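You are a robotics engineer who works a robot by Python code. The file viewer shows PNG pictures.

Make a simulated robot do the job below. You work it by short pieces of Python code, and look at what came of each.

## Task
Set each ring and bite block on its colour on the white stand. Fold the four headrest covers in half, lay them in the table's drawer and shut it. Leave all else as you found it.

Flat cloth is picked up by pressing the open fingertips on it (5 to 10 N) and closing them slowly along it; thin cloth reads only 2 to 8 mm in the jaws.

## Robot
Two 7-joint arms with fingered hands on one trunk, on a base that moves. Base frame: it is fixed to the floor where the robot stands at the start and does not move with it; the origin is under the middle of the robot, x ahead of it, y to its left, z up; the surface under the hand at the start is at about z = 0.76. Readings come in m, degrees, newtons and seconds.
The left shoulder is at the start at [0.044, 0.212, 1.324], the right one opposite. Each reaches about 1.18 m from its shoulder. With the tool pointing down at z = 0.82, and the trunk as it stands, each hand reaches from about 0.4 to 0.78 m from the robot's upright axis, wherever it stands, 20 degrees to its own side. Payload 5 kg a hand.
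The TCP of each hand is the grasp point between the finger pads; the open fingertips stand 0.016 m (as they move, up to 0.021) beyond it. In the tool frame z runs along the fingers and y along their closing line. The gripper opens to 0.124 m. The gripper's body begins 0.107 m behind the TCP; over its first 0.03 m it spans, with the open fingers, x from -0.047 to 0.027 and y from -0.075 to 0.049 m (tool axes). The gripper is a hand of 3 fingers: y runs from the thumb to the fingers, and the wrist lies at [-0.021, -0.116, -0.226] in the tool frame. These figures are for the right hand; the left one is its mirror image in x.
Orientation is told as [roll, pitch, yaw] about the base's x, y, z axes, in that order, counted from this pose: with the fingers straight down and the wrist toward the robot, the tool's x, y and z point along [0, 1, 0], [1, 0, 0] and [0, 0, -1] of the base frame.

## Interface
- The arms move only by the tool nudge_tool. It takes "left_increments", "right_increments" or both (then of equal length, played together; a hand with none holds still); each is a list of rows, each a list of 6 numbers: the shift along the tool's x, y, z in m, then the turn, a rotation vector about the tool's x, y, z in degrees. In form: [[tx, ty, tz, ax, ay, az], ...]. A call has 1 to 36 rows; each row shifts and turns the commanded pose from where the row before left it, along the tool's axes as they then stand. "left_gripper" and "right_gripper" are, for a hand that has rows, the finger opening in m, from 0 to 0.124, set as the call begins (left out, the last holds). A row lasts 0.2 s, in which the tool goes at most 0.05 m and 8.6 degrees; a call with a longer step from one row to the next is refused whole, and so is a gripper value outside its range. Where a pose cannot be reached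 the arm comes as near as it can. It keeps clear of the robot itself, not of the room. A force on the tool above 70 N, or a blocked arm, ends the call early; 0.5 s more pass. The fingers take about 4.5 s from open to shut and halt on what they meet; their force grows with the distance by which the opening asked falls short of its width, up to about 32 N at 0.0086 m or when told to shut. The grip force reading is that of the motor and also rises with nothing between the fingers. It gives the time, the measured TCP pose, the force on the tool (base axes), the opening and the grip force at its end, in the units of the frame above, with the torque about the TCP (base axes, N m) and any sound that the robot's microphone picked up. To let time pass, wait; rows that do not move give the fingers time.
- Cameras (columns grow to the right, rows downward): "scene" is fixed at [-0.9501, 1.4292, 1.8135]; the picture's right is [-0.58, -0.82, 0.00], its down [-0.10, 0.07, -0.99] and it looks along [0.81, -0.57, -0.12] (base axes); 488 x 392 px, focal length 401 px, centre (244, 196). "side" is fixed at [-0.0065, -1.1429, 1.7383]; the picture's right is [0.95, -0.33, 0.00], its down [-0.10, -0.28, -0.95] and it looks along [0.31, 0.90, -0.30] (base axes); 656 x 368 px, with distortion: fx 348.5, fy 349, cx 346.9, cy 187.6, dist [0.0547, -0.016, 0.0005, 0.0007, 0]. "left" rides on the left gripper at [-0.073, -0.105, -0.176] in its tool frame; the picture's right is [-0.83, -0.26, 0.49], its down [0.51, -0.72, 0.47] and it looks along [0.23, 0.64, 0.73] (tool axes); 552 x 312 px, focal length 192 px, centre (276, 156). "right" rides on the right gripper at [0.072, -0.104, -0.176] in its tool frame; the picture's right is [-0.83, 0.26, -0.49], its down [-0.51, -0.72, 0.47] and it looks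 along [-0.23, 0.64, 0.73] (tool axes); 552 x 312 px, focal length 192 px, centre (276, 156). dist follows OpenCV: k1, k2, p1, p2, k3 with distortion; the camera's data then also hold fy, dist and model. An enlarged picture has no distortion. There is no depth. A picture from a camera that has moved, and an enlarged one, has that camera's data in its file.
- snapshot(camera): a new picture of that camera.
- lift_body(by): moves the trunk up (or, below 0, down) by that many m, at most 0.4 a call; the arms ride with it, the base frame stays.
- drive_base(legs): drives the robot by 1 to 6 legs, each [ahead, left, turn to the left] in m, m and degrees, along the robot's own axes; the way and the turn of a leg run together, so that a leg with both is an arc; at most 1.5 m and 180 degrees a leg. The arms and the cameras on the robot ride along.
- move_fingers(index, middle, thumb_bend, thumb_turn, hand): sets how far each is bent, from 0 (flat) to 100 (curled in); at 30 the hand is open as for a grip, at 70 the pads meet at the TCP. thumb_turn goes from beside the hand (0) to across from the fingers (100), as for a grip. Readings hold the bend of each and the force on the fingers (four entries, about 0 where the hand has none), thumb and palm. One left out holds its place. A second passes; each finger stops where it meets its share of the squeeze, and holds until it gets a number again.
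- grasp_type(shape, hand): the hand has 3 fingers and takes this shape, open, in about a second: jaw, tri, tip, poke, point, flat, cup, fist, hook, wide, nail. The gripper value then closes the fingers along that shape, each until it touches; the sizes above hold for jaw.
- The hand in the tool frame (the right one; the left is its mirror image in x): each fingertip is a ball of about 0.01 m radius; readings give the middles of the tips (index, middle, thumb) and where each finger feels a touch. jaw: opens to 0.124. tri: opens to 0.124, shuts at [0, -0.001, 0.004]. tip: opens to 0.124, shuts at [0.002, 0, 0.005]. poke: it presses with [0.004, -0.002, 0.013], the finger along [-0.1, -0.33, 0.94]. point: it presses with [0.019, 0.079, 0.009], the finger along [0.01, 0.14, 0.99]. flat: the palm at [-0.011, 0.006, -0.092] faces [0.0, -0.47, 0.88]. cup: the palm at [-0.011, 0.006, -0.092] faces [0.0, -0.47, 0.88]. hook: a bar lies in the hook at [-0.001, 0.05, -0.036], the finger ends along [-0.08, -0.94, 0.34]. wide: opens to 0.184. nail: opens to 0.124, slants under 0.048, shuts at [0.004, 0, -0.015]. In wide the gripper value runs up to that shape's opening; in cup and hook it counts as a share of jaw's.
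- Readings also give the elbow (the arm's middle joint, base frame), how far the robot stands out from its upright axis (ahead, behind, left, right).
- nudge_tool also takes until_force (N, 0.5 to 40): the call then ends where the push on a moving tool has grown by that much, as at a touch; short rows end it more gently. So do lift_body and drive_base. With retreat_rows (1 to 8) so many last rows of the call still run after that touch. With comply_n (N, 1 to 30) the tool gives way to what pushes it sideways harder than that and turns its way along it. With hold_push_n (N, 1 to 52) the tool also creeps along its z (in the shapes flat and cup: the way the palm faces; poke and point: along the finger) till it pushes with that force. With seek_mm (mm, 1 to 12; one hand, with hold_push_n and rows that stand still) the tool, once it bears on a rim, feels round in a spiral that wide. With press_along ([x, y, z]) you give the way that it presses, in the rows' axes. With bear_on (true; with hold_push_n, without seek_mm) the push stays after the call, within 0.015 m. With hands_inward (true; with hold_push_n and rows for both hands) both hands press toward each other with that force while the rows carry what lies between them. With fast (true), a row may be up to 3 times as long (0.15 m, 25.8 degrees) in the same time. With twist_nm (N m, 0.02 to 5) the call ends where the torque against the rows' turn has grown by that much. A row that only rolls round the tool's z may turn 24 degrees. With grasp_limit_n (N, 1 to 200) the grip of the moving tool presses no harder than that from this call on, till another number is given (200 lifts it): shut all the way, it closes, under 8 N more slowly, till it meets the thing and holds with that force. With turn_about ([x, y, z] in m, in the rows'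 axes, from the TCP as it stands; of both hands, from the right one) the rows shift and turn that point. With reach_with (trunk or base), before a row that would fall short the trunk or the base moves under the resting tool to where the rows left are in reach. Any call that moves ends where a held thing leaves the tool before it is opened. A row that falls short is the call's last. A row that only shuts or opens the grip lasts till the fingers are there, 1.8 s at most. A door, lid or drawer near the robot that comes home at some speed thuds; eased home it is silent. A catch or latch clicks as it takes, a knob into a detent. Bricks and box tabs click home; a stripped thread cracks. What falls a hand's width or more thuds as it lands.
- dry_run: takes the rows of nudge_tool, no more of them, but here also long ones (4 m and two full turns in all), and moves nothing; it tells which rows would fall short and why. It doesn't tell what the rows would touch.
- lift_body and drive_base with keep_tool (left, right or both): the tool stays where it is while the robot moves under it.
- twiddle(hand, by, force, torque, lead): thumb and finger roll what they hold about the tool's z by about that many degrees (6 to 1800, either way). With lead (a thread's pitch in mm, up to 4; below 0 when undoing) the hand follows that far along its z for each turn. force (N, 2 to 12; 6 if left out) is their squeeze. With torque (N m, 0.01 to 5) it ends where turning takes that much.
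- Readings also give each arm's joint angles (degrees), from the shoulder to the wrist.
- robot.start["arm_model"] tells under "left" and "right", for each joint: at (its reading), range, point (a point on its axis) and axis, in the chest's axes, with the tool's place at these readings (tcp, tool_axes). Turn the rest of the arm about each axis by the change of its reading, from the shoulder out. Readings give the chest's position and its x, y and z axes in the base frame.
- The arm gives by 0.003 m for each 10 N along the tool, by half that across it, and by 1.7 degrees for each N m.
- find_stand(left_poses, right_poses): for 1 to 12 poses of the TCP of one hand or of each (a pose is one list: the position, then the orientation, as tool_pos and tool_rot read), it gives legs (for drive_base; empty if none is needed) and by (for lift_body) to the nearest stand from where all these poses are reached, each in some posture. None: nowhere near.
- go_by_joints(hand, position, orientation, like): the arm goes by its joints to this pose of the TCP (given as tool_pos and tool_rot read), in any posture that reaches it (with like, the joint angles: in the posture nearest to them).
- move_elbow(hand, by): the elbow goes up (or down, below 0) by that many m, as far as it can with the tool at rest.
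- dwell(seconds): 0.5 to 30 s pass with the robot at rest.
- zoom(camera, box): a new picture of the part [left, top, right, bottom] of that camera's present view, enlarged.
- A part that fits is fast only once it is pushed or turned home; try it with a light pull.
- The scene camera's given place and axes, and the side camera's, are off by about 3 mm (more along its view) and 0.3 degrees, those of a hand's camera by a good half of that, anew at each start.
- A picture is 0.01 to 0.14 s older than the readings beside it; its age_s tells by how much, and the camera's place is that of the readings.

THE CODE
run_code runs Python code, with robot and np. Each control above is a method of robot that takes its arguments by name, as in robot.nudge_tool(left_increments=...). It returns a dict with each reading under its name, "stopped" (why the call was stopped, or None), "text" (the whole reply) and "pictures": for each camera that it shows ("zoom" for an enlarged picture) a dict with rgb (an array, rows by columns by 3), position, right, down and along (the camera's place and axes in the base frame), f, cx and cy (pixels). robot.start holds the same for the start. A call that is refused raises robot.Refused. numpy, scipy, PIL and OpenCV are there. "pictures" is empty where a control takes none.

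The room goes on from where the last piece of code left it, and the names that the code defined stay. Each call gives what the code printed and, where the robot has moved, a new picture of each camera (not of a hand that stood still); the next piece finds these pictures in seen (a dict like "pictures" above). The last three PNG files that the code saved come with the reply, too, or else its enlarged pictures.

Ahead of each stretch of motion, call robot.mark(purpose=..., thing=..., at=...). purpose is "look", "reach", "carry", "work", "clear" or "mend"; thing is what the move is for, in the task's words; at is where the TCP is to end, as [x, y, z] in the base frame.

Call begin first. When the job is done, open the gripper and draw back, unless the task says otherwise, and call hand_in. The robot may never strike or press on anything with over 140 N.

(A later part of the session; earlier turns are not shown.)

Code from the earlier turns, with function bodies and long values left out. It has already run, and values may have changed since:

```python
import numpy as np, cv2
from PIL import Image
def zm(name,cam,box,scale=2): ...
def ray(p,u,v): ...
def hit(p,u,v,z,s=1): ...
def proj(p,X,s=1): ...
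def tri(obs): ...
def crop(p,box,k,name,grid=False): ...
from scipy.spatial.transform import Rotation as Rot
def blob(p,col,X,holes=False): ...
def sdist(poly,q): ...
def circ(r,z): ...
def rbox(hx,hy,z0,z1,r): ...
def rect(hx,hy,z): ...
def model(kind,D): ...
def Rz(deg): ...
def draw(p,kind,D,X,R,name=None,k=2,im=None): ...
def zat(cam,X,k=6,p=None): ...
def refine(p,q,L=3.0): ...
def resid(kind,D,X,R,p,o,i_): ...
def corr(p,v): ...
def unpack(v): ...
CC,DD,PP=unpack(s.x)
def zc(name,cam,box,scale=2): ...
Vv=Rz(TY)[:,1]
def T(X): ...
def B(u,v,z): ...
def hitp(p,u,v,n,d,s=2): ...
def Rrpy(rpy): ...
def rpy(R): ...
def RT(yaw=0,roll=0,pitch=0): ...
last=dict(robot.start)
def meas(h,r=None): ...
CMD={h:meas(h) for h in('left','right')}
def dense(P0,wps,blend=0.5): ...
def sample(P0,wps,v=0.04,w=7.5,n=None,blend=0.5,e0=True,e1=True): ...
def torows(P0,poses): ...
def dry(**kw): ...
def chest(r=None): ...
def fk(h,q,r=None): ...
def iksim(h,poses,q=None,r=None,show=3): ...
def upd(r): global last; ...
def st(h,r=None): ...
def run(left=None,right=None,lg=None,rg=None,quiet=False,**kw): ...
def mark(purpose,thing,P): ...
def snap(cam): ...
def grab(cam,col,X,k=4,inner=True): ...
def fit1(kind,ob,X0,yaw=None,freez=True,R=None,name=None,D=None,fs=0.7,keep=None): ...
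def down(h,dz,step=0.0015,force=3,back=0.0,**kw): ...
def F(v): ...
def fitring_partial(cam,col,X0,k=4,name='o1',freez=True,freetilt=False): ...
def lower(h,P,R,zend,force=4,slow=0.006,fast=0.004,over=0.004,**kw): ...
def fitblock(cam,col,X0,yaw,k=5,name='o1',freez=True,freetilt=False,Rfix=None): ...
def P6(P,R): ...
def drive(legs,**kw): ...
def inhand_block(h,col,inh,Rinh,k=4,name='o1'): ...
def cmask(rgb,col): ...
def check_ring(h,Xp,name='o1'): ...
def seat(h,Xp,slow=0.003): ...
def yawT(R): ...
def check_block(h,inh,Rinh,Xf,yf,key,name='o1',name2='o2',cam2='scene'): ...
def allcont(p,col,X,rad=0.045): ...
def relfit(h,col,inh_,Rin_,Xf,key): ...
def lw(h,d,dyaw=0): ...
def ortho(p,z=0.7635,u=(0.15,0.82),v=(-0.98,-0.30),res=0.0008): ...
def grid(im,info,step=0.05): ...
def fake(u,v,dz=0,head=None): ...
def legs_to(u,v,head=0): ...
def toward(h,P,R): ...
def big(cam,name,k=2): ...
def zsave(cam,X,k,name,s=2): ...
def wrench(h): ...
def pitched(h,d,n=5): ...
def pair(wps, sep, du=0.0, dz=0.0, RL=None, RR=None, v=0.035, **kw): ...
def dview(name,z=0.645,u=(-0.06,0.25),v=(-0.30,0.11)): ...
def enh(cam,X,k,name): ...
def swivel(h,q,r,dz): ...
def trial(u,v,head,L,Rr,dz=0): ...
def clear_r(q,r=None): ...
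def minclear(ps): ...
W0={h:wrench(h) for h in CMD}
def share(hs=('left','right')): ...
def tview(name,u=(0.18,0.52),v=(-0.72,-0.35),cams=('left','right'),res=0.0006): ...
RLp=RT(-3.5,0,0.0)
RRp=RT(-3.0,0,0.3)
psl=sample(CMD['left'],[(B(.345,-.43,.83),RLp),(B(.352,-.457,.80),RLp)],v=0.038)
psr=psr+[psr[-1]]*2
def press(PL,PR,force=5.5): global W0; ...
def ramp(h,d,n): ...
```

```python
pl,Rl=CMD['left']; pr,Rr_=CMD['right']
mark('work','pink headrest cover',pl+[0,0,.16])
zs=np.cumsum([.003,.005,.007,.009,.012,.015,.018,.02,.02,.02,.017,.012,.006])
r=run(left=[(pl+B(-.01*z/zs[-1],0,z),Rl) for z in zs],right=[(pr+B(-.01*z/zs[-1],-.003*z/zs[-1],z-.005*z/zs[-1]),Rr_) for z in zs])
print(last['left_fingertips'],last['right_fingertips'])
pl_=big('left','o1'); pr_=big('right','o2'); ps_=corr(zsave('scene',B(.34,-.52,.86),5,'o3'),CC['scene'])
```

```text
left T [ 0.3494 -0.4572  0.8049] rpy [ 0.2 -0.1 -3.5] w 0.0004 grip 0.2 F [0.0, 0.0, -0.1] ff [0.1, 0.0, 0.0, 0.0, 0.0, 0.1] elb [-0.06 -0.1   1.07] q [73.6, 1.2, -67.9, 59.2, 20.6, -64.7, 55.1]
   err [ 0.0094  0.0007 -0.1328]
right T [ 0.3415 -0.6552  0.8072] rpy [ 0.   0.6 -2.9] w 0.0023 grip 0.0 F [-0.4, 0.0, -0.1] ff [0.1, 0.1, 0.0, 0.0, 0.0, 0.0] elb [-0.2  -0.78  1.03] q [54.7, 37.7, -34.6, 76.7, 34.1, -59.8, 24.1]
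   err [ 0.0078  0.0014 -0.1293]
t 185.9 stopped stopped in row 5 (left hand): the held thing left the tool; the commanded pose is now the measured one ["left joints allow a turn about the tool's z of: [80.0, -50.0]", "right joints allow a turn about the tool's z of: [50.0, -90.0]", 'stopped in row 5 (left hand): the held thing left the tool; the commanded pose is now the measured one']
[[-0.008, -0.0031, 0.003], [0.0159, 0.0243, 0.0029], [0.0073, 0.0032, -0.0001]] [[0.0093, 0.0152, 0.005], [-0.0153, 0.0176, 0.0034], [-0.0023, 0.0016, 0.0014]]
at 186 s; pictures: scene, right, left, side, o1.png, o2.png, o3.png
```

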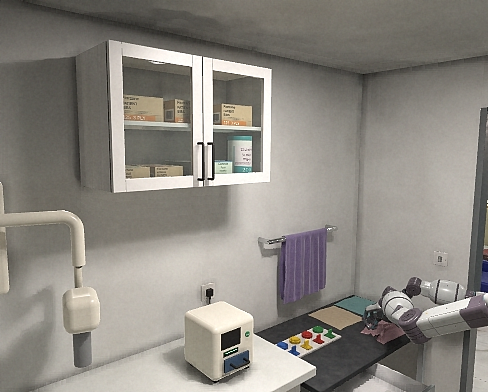

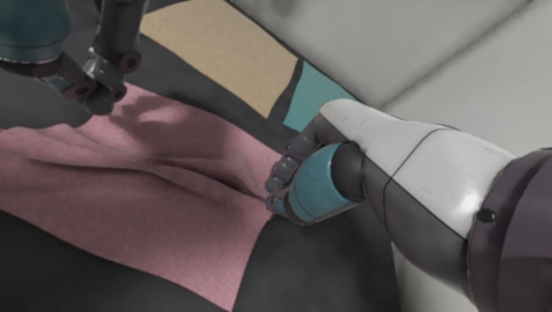

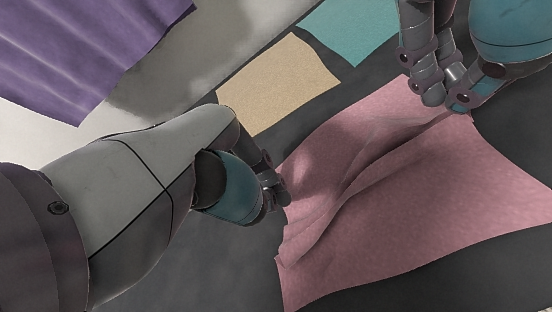

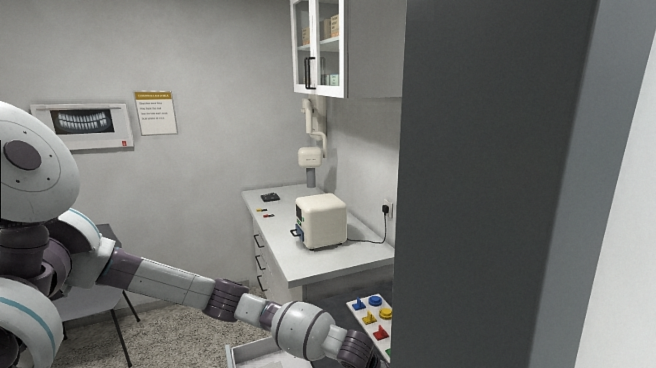

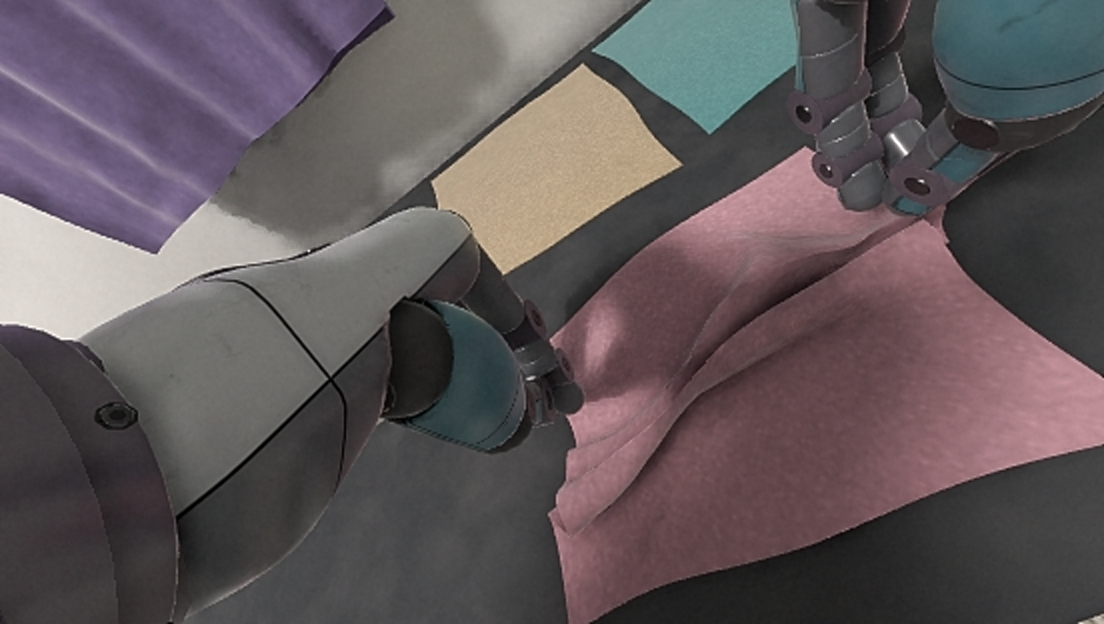

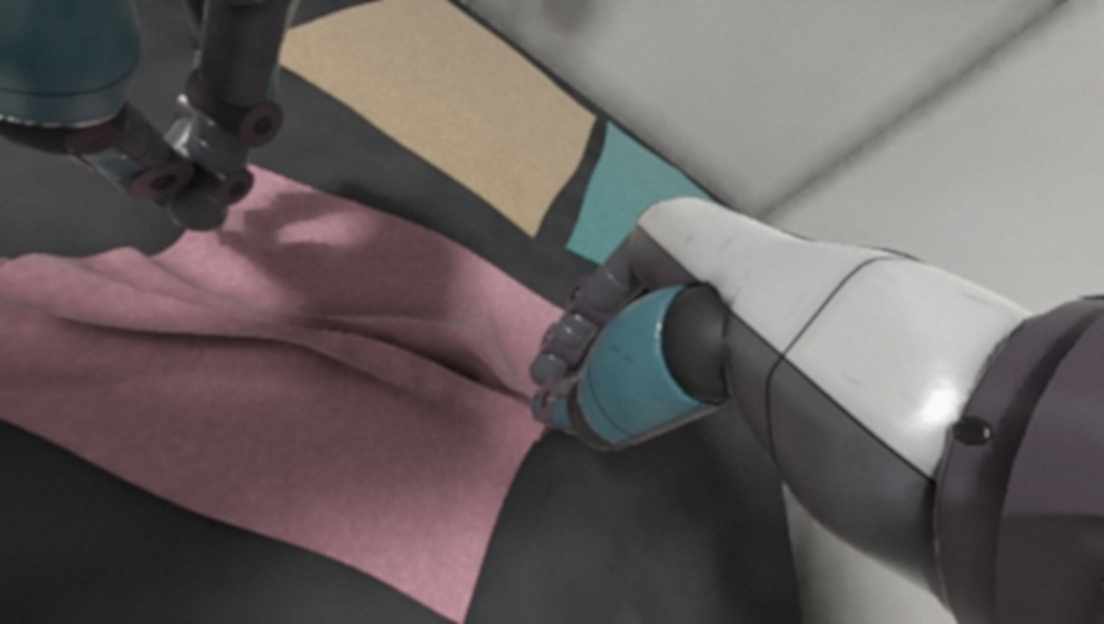

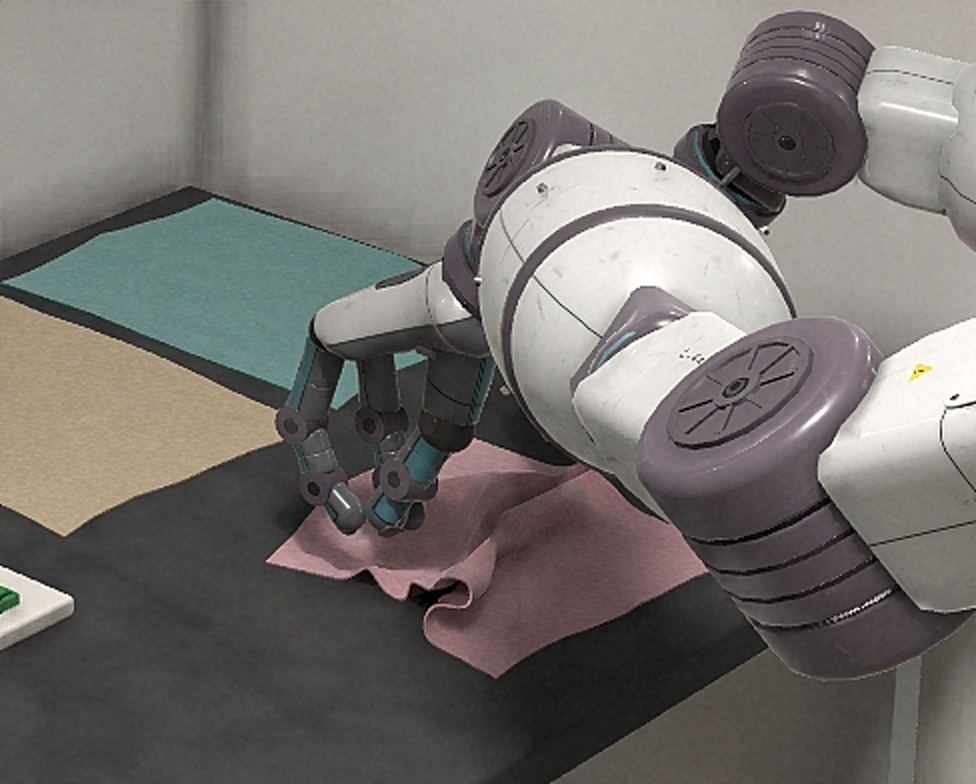

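```python
print(r['text'])
tview('o1',v=(-0.73,-0.38)); zsave('left',B(.33,-.64,.775),2.5,'o2'); zsave('scene',B(.33,-.46,.775),6,'o3')
```

```text
clock: 185.9
left_tool_pos: [0.3894, -0.4237, 0.8049]
left_tool_rot: [0.2, -0.1, 1.7]
left_ft_force: [0.0, 0.0, -0.1]
left_wrist_torque: [0.0, -0.02, 0.01]
left_width: 0.0004
left_grip_force: 0.2
left_shape: jaw
left_bend: [72.0, 61.0, 70.0, 100.0]
left_finger forces: [0.1, 0.0, 0.0, 0.0, 0.0, 0.1]
left_fingertips: [[-0.008, -0.0031, 0.003], [0.0159, 0.0243, 0.0029], [0.0073, 0.0032, -0.0001]]
left_joint angles: [73.6, 1.2, -67.9, 59.2, 20.6, -64.7, 55.1]
left_elbow: [-0.0529, -0.108, 1.0661]
right_tool_pos: [0.3995, -0.6216, 0.8072]
right_tool_rot: [0.0, 0.6, 2.3]
right_ft_force: [-0.4, 0.0, -0.1]
right_wrist_torque: [0.01, -0.09, -0.02]
right_width: 0.0023
right_grip_force: 0.0
right_shape: jaw
right_bend: [66.0, 65.0, 70.0, 100.0]
right_finger forces: [0.1, 0.1, 0.0, 0.0, 0.0, 0.0]
right_fingertips: [[0.0093, 0.0152, 0.005], [-0.0153, 0.0176, 0.0034], [-0.0023, 0.0016, 0.0014]]
right_joint angles: [54.7, 37.7, -34.6, 76.7, 34.1, -59.8, 24.1]
right_elbow: [-0.1299, -0.7959, 1.0299]
left joints allow a turn about the tool's z of: [80.0, -50.0]
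right joints allow a turn about the tool's z of: [50.0, -90.0]
trunk travel left (down, up): [-0.51, 0.053]
robot x, y, heading: [-0.4814, -0.3418, 5.6]
stands out: [0.93, 0.26, 0.29, 0.58]
chest position: [-0.4548, -0.3376, 1.3314]
chest axes: [[0.9471, 0.0948, -0.3065], [-0.0996, 0.995, -0.0001], [0.305, 0.0307, 0.9519]]
stopped in row 5 (left hand): the held thing left the tool; the commanded pose is now the measured one
at 186 s; pictures: o1.png, o2.png, o3.png
```

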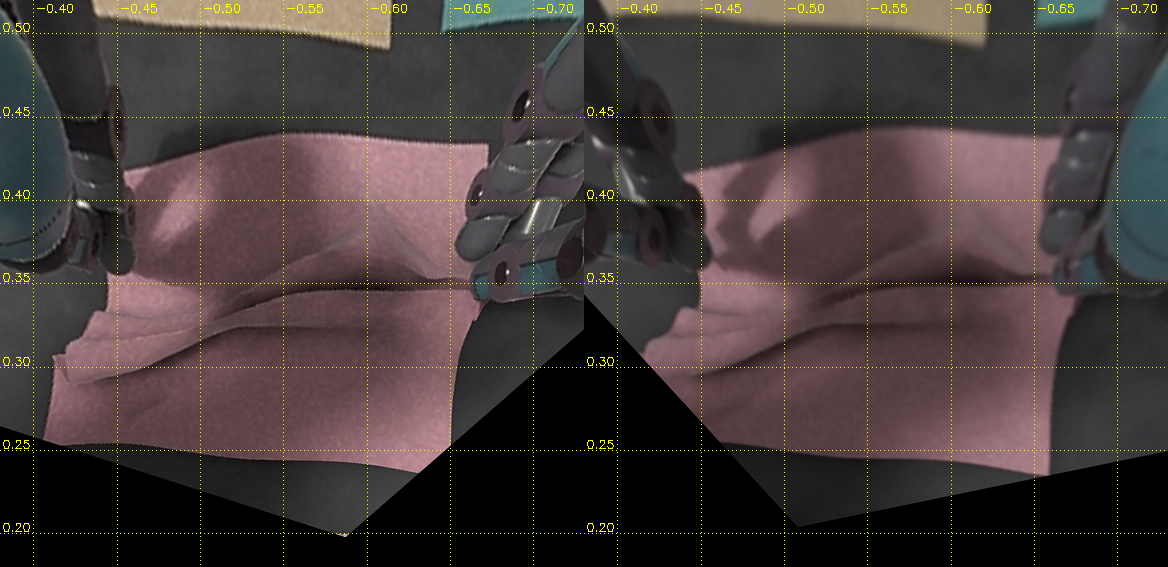

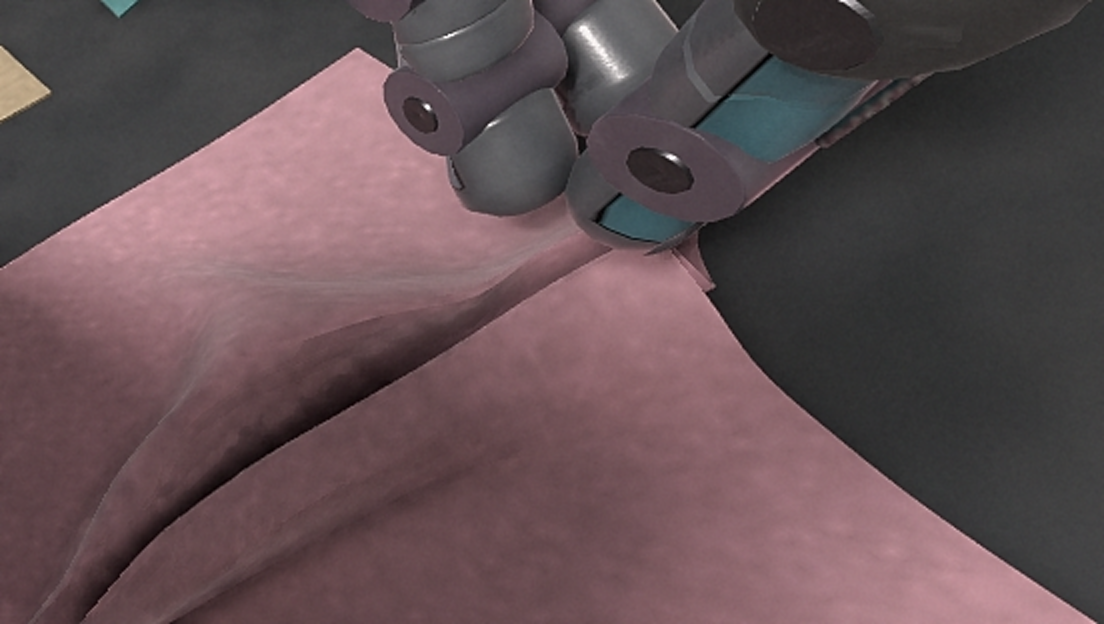

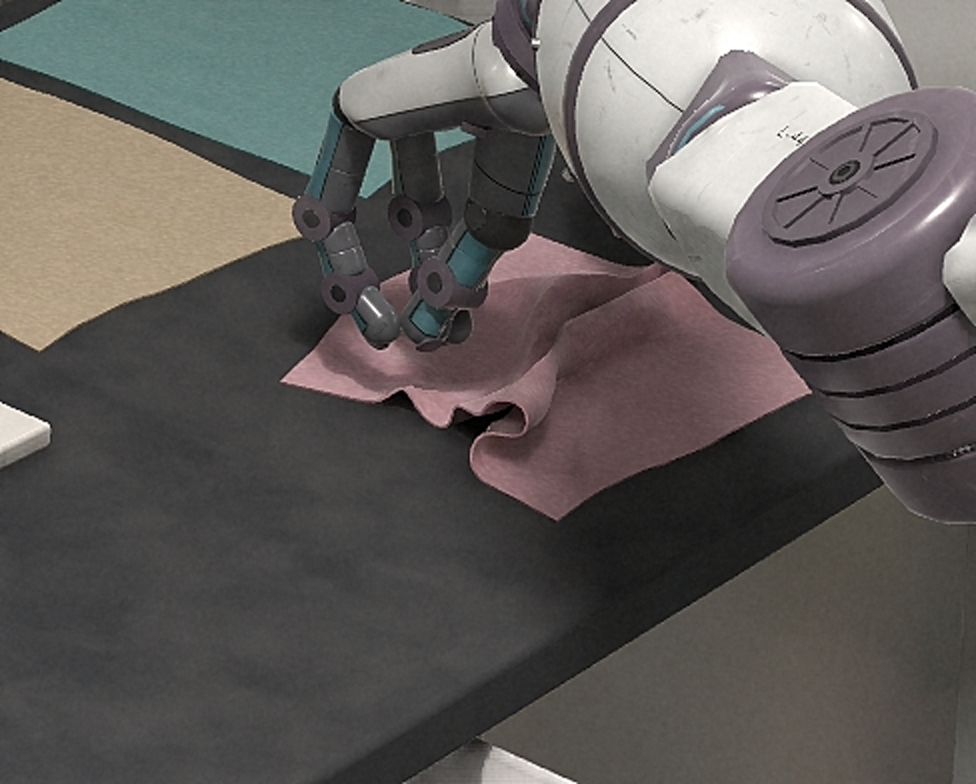

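```python
import inspect
tview('a',u=(0.18,0.50),v=(-0.72,-0.35))
L=snap('left');R_=snap('right')
Image.fromarray(np.vstack([cv2.resize(L['rgb'],None,fx=2,fy=2,interpolation=cv2.INTER_CUBIC),cv2.resize(R_['rgb'],None,fx=2,fy=2,interpolation=cv2.INTER_CUBIC)])).save('b.png')
zsave('scene',B(0.4,-0.55,0.77),4,'c')
print(last['text'])
```

```text
clock: 185.9
left_tool_pos: [0.3894, -0.4237, 0.8049]
left_tool_rot: [0.2, -0.1, 1.7]
left_ft_force: [0.0, 0.0, -0.1]
left_wrist_torque: [0.0, -0.02, 0.01]
left_width: 0.0004
left_grip_force: 0.2
left_shape: jaw
left_bend: [72.0, 61.0, 70.0, 100.0]
left_finger forces: [0.1, 0.0, 0.0, 0.0, 0.0, 0.1]
left_fingertips: [[-0.008, -0.0031, 0.003], [0.0159, 0.0243, 0.0029], [0.0073, 0.0032, -0.0001]]
left_joint angles: [73.6, 1.2, -67.9, 59.2, 20.6, -64.7, 55.1]
left_elbow: [-0.0529, -0.108, 1.0661]
right_tool_pos: [0.3995, -0.6216, 0.8072]
right_tool_rot: [0.0, 0.6, 2.3]
right_ft_force: [-0.4, 0.0, -0.1]
right_wrist_torque: [0.01, -0.09, -0.02]
right_width: 0.0023
right_grip_force: 0.0
right_shape: jaw
right_bend: [66.0, 65.0, 70.0, 100.0]
right_finger forces: [0.1, 0.1, 0.0, 0.0, 0.0, 0.0]
right_fingertips: [[0.0093, 0.0152, 0.005], [-0.0153, 0.0176, 0.0034], [-0.0023, 0.0016, 0.0014]]
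right_joint angles: [54.7, 37.7, -34.6, 76.7, 34.1, -59.8, 24.1]
right_elbow: [-0.1299, -0.7959, 1.0299]
left joints allow a turn about the tool's z of: [80.0, -50.0]
right joints allow a turn about the tool's z of: [50.0, -90.0]
trunk travel left (down, up): [-0.51, 0.053]
robot x, y, heading: [-0.4814, -0.3418, 5.6]
stands out: [0.93, 0.26, 0.29, 0.58]
chest position: [-0.4548, -0.3376, 1.3314]
chest axes: [[0.9471, 0.0948, -0.3065], [-0.0996, 0.995, -0.0001], [0.305, 0.0307, 0.9519]]
stopped in row 5 (left hand): the held thing left the tool; the commanded pose is now the measured one
at 186 s; pictures: a.png, b.png, c.png
```

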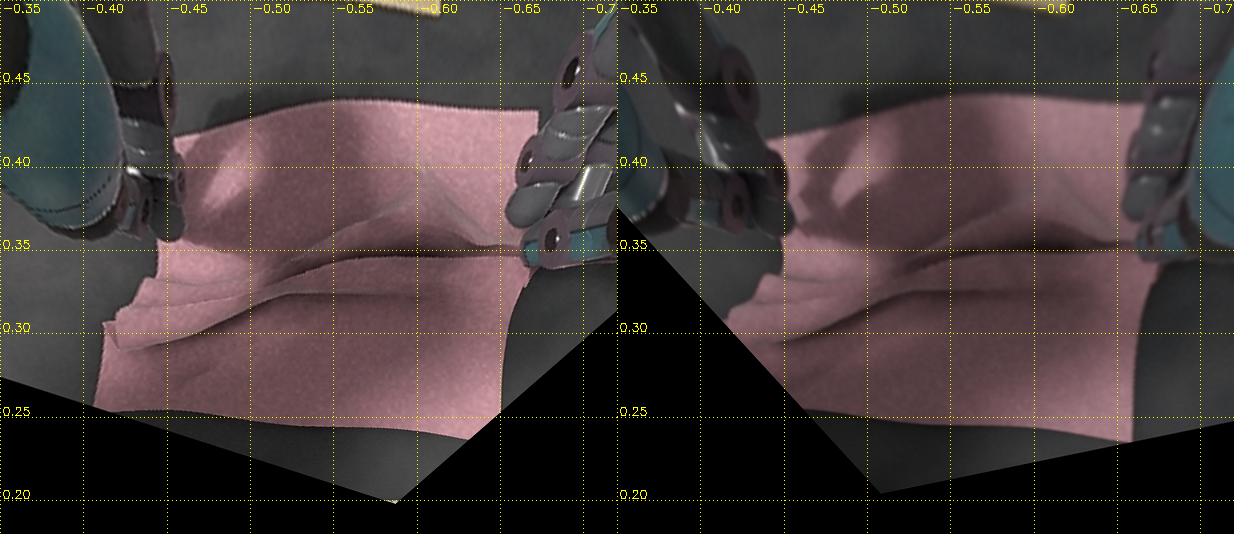

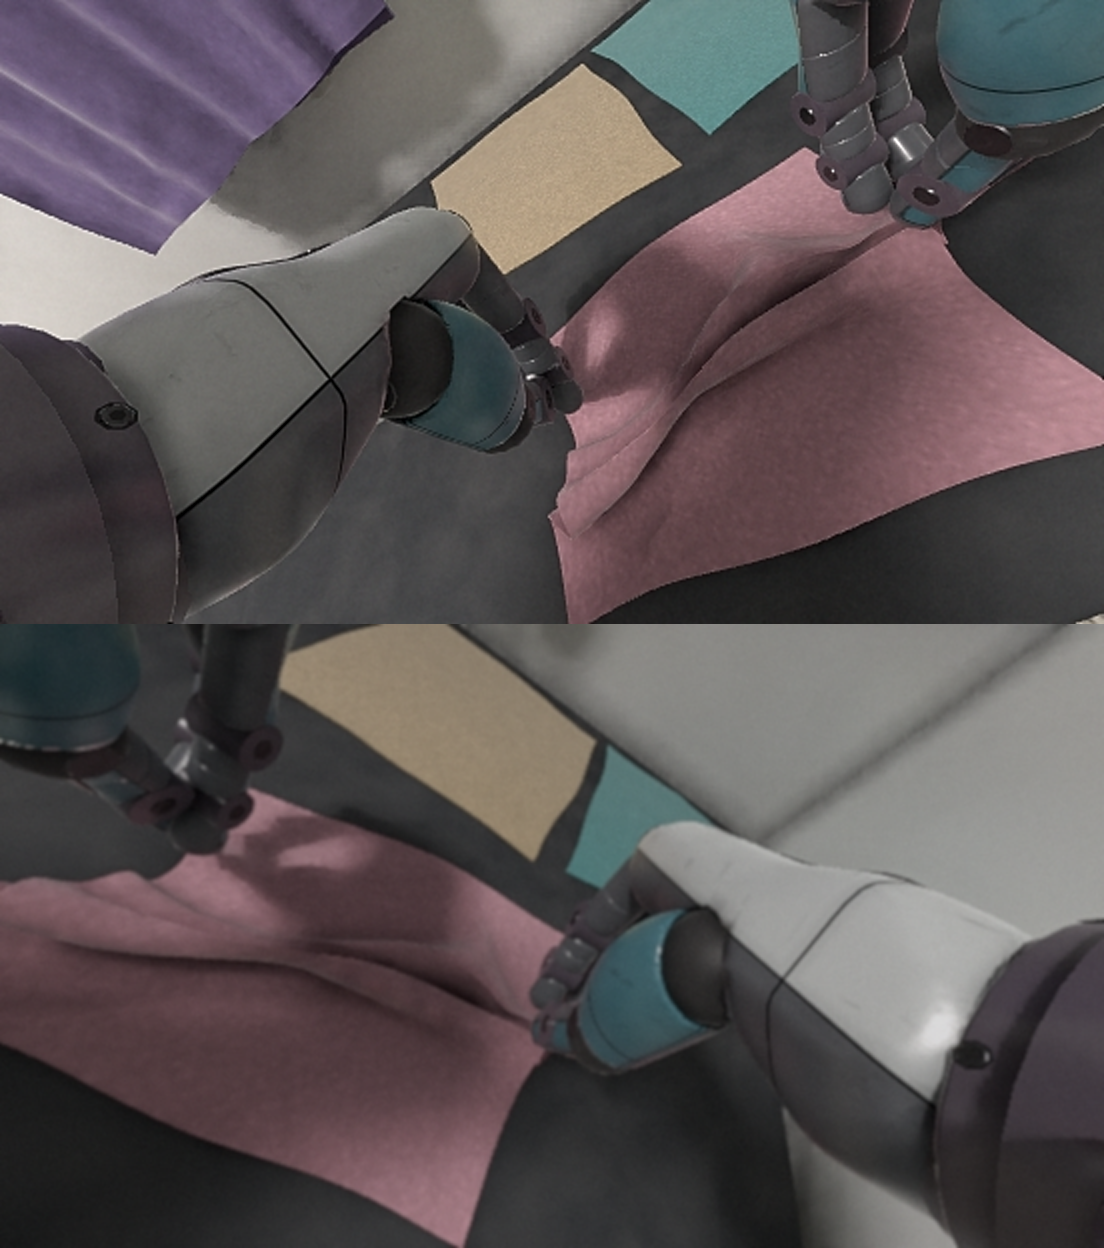

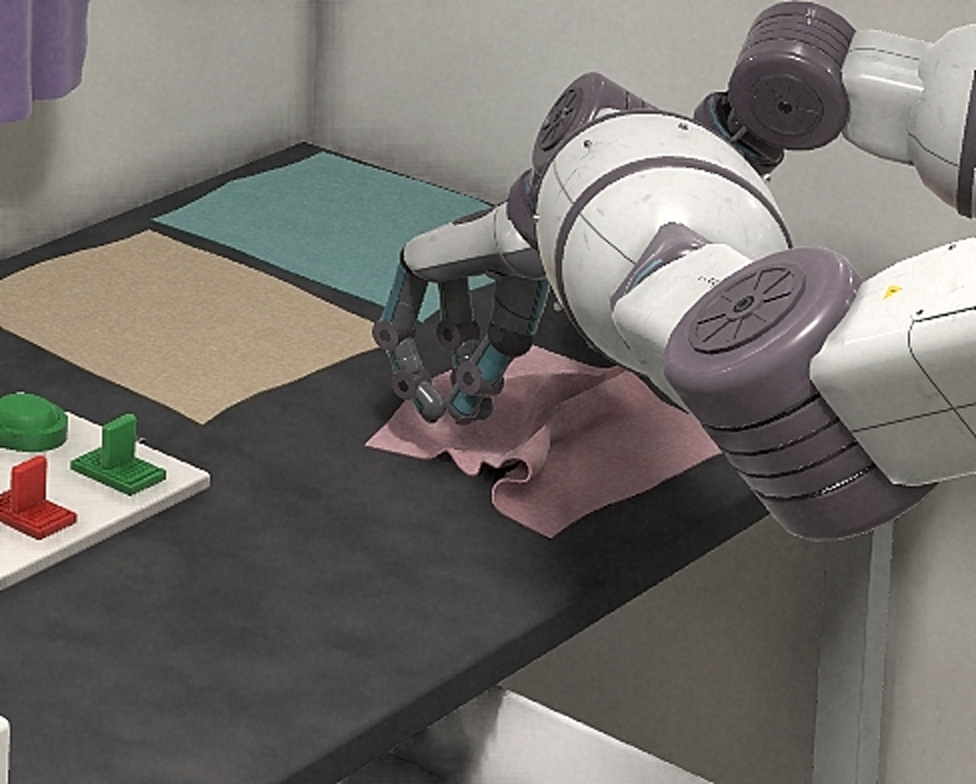

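```python
tview('a',u=(0.18,0.52),v=(-0.72,-0.35),cams=('scene',))
pz=zsave('scene',B(0.335,-0.44,0.775),9,'c')
pz=zsave('side',B(0.335,-0.6,0.775),4,'b')
```

```text
at 186 s; pictures: a.png, c.png, b.png
```

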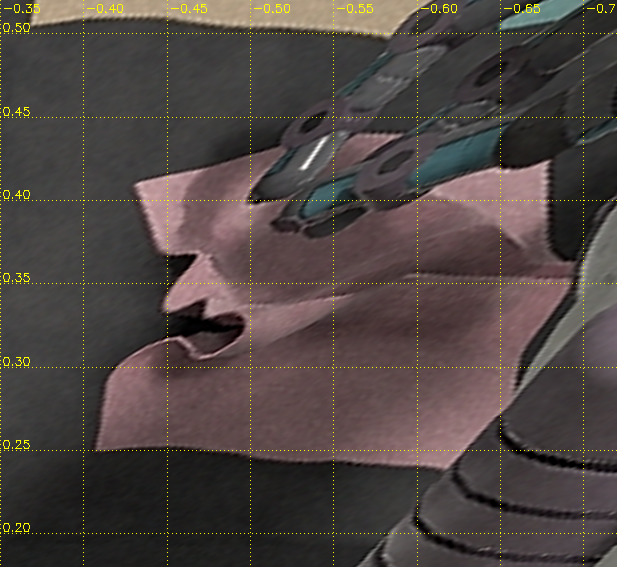

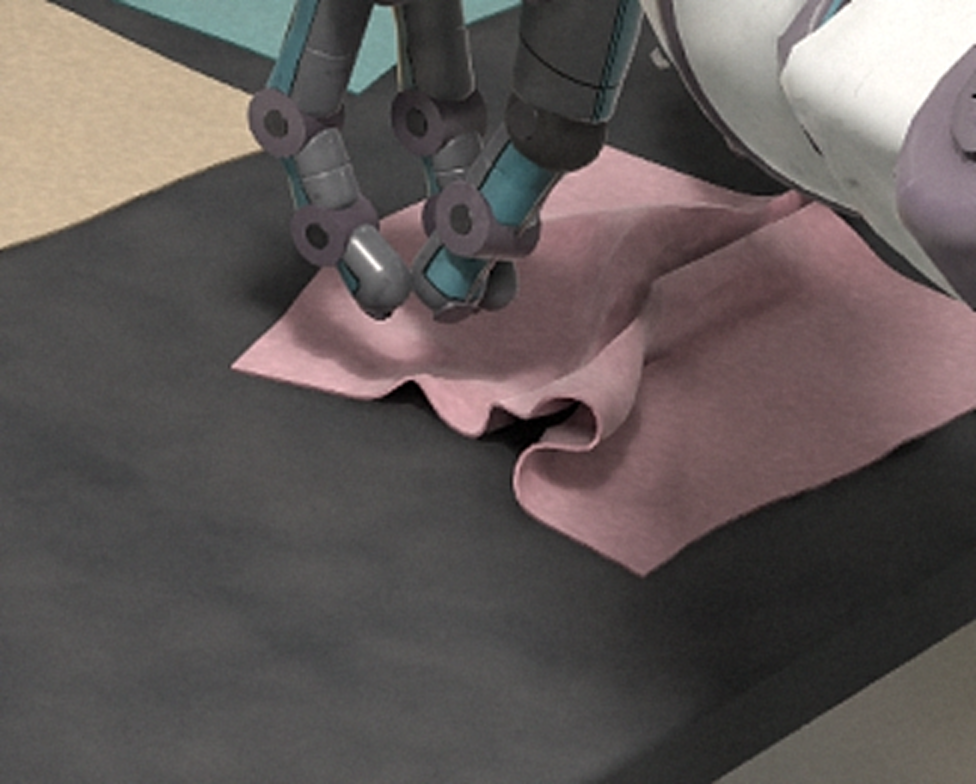

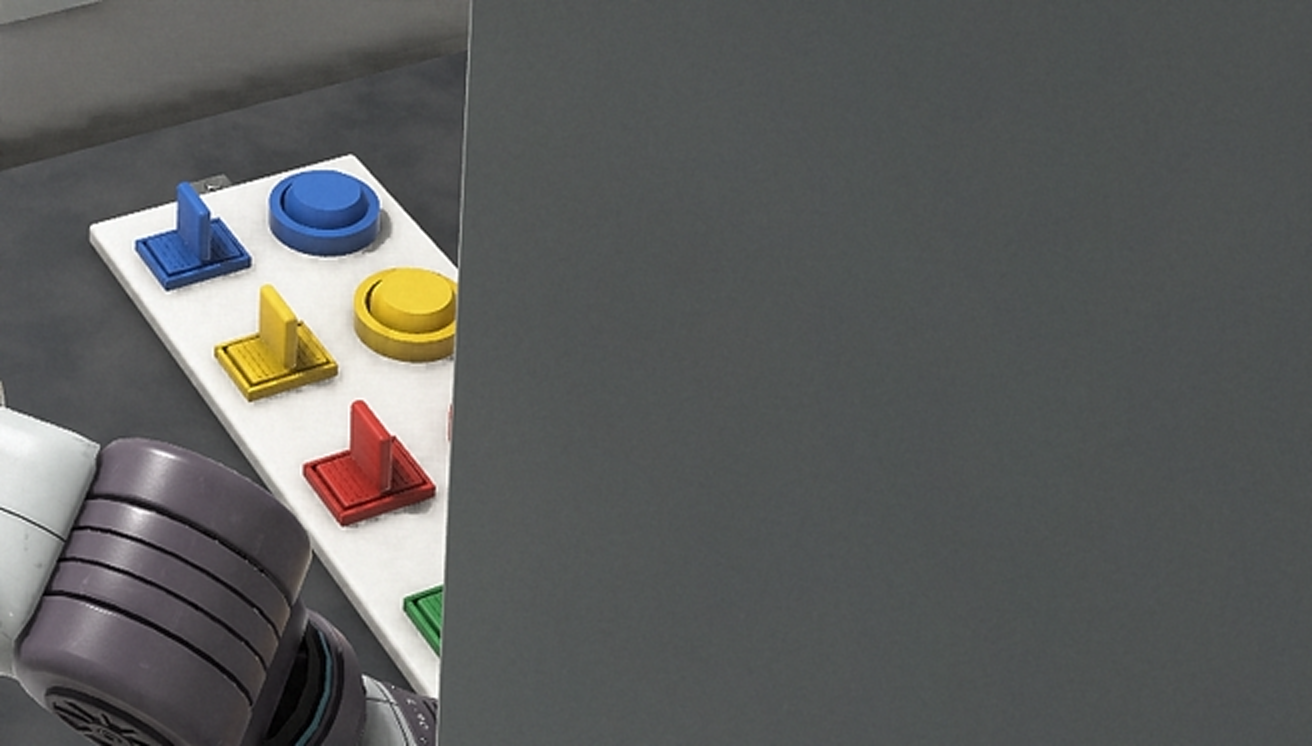

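```python
PL=B(0.327,-0.462,0.7765); PR=B(0.346,-0.646,0.7775); RLp=RT(-8,0,-0.2); RRp=RT(-1,0,0.2)
up=np.array([0,0,1.])
l1=sample(CMD['left'],[(CMD['left'][0]+0.025*up,CMD['left'][1]),(PL+0.06*up,RLp)],v=0.02); r1=sample(CMD['right'],[(PR+0.04*up,RRp)],n=len(l1))
l2=sample(l1[-1],[(PL,RLp)],n=6); r2=sample(r1[-1],[(PR,RRp)],n=6)
print(len(l1)); print(dry(left=l1+l2,right=r1+r2)['text'])
```

```text
5
every row is in reach
left fingertips at the last pose, as now bent (base frame): [[0.365, -0.439, 0.773], [0.389, -0.416, 0.771], [0.371, -0.424, 0.776]]
right fingertips at the last pose, as now bent (base frame): [[0.414, -0.603, 0.772], [0.419, -0.626, 0.772], [0.397, -0.612, 0.774]]
at 186 s; pictures: scene, side
```

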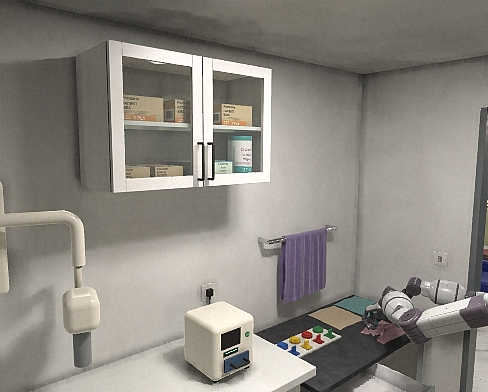

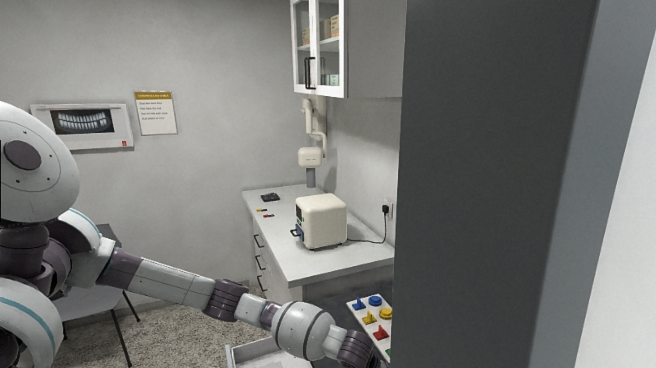

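```python
mark('mend','pink headrest cover',PL)
l1=sample(CMD['left'],[(CMD['left'][0]+0.02*up,CMD['left'][1]),(PL+0.048*up,RLp)],n=6); r1=sample(CMD['right'],[(PR+0.035*up,RRp)],n=6)
r=run(left=l1,right=r1,rg=0.07)
r=robot.grasp_type(shape='wide',hand='left'); upd(r); print(r['left_fingertips'],r['left_width'],r['right_width'])
r=run(left=sample(CMD['left'],[(PL+0.032*up,RLp)],n=12),lg=0.09)
print(r['left_fingertips'],r['left_width'],r['right_fingertips'],r['right_width'])
tview('a',u=(0.18,0.50),v=(-0.72,-0.35)); pz=zsave('scene',B(0.335,-0.46,0.775),7,'c')
```

```text
left T [ 0.3266 -0.4615  0.8242] rpy [-0.1 -0.2 -8. ] w 0.0027 grip 3.1 F [-0.1, -0.4, 0.3] ff [0.0, 0.0, 0.0, 0.0, 0.1, 0.1] elb [-0.07 -0.08  1.06] q [72.9, 3.9, -67.6, 66.4, 22.1, -66.5, 52.2]
   err [-0.0004  0.0005 -0.0003]
right T [ 0.3466 -0.6458  0.8121] rpy [ 0.2  0.1 -1.2] w 0.0673 grip 0.2 F [0.1, 0.2, 0.3] ff [0.1, 0.0, 0.0, 0.0, 0.0, 0.0] elb [-0.2  -0.78  1.03] q [55.3, 37.3, -34.8, 76.6, 34.9, -59.4, 22.5]
   err [ 0.0006  0.0002 -0.0004]
t 187.9 stopped None ["left joints allow a turn about the tool's z of: [90.0, -50.0]", "right joints allow a turn about the tool's z of: [50.0, -90.0]"]
[[-0.009, 0.1004, -0.0172], [0.0163, 0.0994, -0.016], [0.0007, -0.1014, -0.0153]] 0.174 0.0673
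left T [ 0.3275 -0.4619  0.8088] rpy [-0.1 -0.2 -8. ] w 0.0916 grip 0.1 F [0.2, -0.1, 0.5] ff [0.0, 0.0, 0.0, 0.1, 0.0, 0.0] elb [-0.07 -0.08  1.06] q [72.2, 3.3, -67.8, 64.8, 21.4, -65.0, 52.1]
   err [0.0005 0.0001 0.0003]
t 193.6 stopped None ["left joints allow a turn about the tool's z of: [90.0, -40.0]"]
[[-0.0077, 0.0544, 0.0053], [0.0151, 0.0541, 0.0045], [-0.0006, -0.0556, 0.0046]] 0.0916 [[0.0089, 0.0441, 0.0056], [-0.0146, 0.0437, 0.0053], [-0.0011, -0.046, 0.0046]] 0.0673
at 194 s; pictures: scene, right, left, side, a.png, c.png
```

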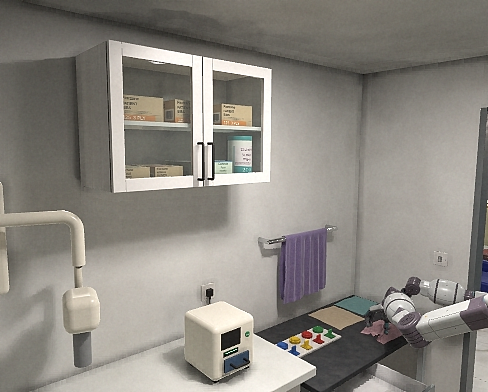

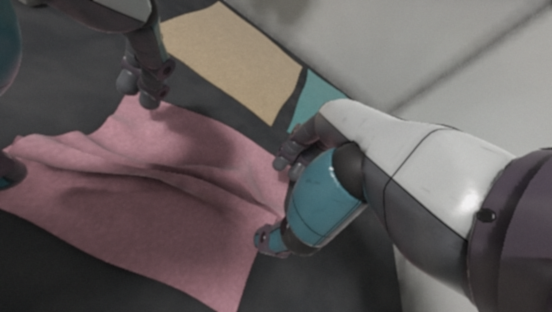

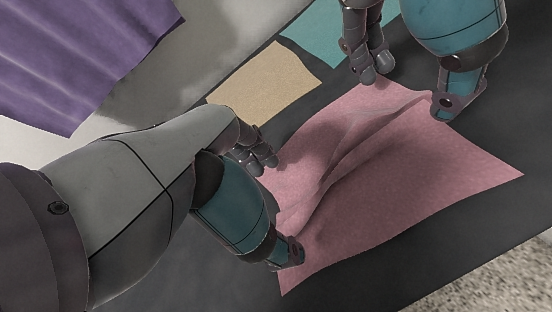

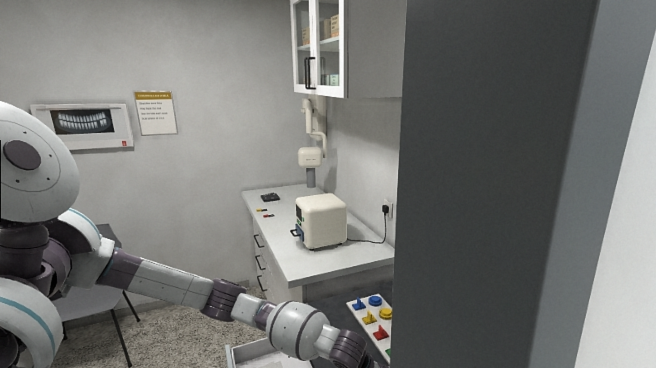

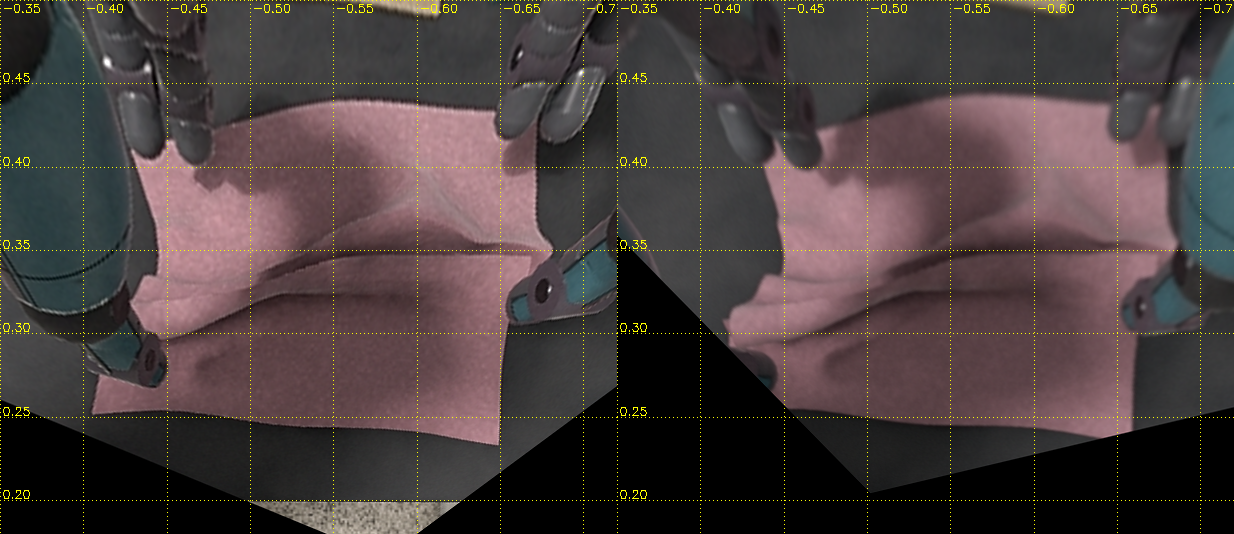

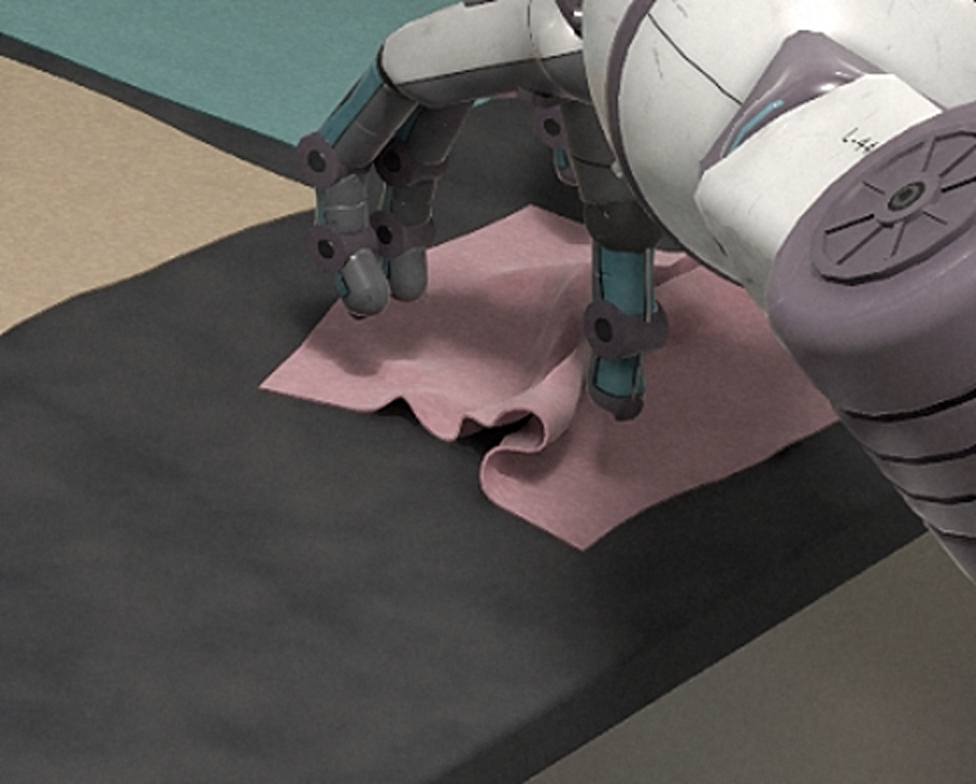

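```python
s=press(B(0.327,-0.462,0.779),B(0.346,-0.645,0.780),4.5)
pz=zsave('scene',B(0.335,-0.46,0.775),7,'c')
```

```text
t 195.0 stopped None ["left joints allow a turn about the tool's z of: [80.0, -40.0]", "right joints allow a turn about the tool's z of: [50.0, -80.0]"]
{'left': array([-0.3,  0.4,  0.1]), 'right': array([-0.2,  0.1,  0.3])}
left T [ 0.3264 -0.4621  0.7739] rpy [ 0.  -0.4 -8. ] w 0.0912 grip 0.1 F [0.1, -0.1, 5.2] ff [0.1, 0.1, 0.0, 0.0, 0.1, 0.1] elb [-0.07 -0.09  1.05] q [70.9, 2.5, -69.1, 61.2, 20.3, -61.3, 52.9]
   err [-0.0002  0.     -0.0048]
right T [ 0.3455 -0.6453  0.7759] rpy [ 0.1  0.  -1.2] w 0.0692 grip 0.0 F [-0.3, -0.2, 5.4] ff [0.0, 0.0, 0.1, 0.0, 0.0, 0.1] elb [-0.2  -0.77  1.02] q [54.0, 35.8, -35.2, 73.3, 33.8, -55.8, 21.9]
   err [ 0.     -0.0003 -0.0048]
t 196.3 stopped None ["left joints allow a turn about the tool's z of: [80.0, -40.0]", "right joints allow a turn about the tool's z of: [50.0, -80.0]"]
left F [ 0.4 -0.5  5.1] tau [ 0.17 -0.11  0.1 ] centre of pressure u,v 0.0197 0.0351 [[-0.0077, 0.0544, 0.0053], [0.016, 0.0535, 0.0036], [0.0, -0.0554, 0.0039]]
right F [-0.1 -0.3  5.1] tau [-0.12  0.01 -0.02] centre of pressure u,v -0.0018 -0.0226 [[0.0089, 0.0441, 0.0056], [-0.0146, 0.0437, 0.0053], [-0.0011, -0.046, 0.0046]]
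at 196 s; pictures: scene, right, left, side, c.png
```

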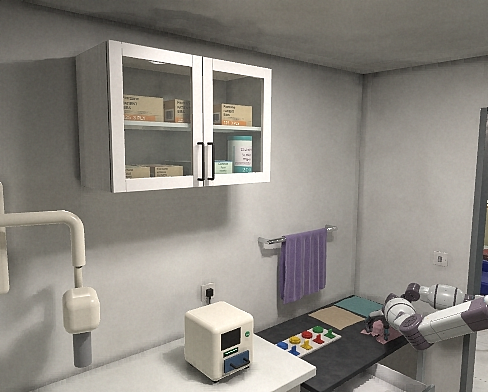

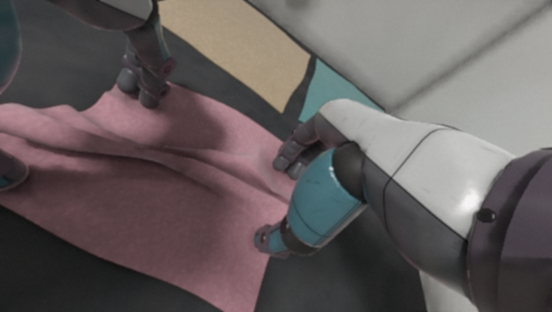

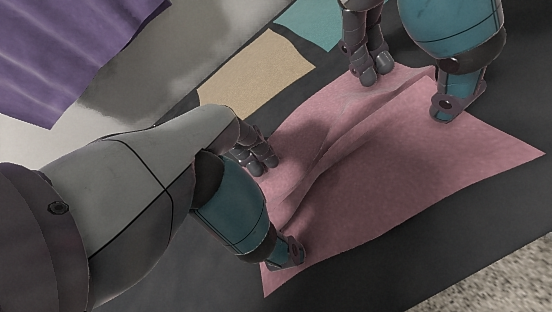

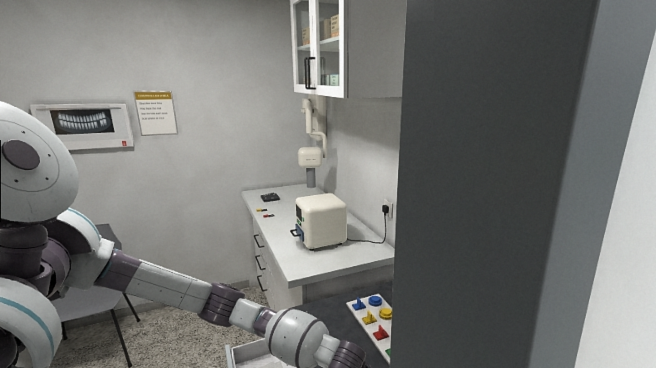

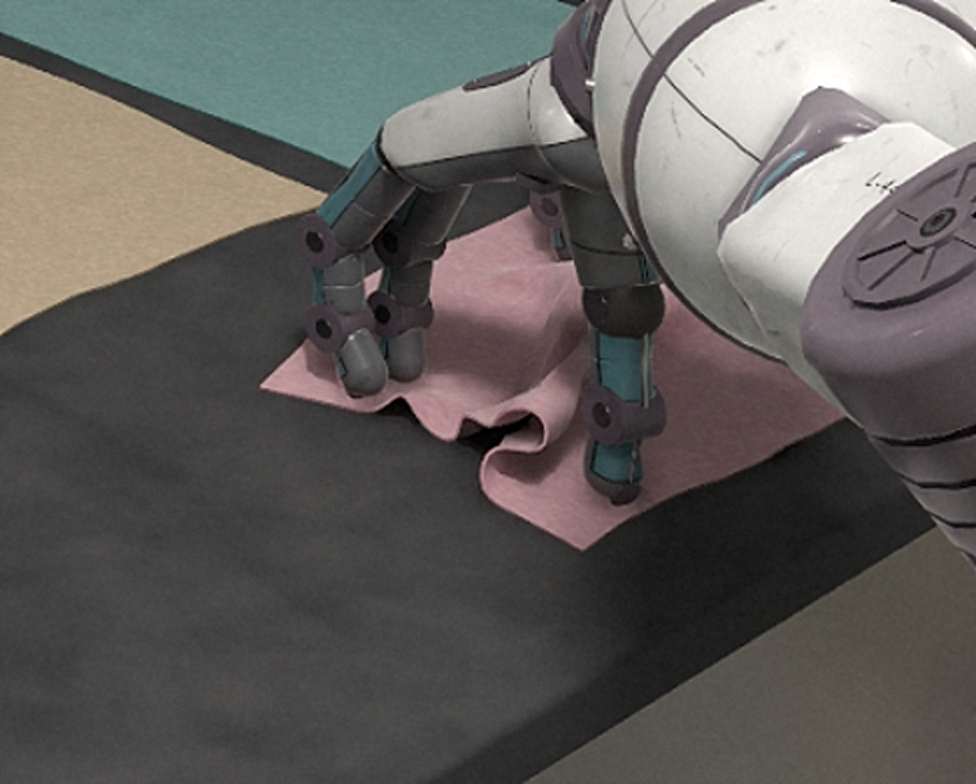

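```python
r=run(left=[CMD['left']]*10,right=[CMD['right']]*10,lg=0.138,rg=0.10,hold_push_n=4.5)
share()
tview('a',u=(0.18,0.50),v=(-0.72,-0.35)); pz=zsave('scene',B(0.335,-0.46,0.775),7,'c')
```

```text
left T [ 0.3271 -0.4622  0.7685] rpy [ 0. -1. -8.] w 0.1376 grip 0.0 F [-0.2, 0.5, 4.6] ff [0.0, 0.0, 0.1, 0.1, 0.1, 0.0] elb [-0.08 -0.09  1.04] q [70.6, 2.4, -69.2, 61.0, 19.3, -60.6, 53.4]
   err [ 0.0007 -0.0002 -0.0054]
right T [ 0.3466 -0.6447  0.7754] rpy [ 0.2 -0.3 -1.1] w 0.0866 grip 0.4 F [1.7, 1.2, 4.1] ff [0.0, 0.0, 0.0, 0.1, 0.0, 0.0] elb [-0.2  -0.77  1.02] q [53.9, 35.8, -35.2, 73.4, 33.6, -55.5, 21.9]
   err [ 0.0011  0.0006 -0.0005]
t 200.0 stopped None ["left joints allow a turn about the tool's z of: [80.0, -40.0]", "right joints allow a turn about the tool's z of: [60.0, -80.0]"]
left F [0.1 0.1 4.5] tau [ 0.1  -0.32  0.09] centre of pressure u,v 0.0709 0.0222 [[-0.0087, 0.0781, -0.0004], [0.0151, 0.079, 0.0008], [-0.0002, -0.0789, -0.0024]]
right F [2.  0.9 3.8] tau [-0.15 -0.17 -0.03] centre of pressure u,v 0.0362 -0.042 [[0.0077, 0.0503, 0.0046], [-0.0157, 0.0571, 0.0049], [-0.0003, -0.0548, 0.0034]]
at 200 s; pictures: scene, right, left, side, a.png, c.png
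```

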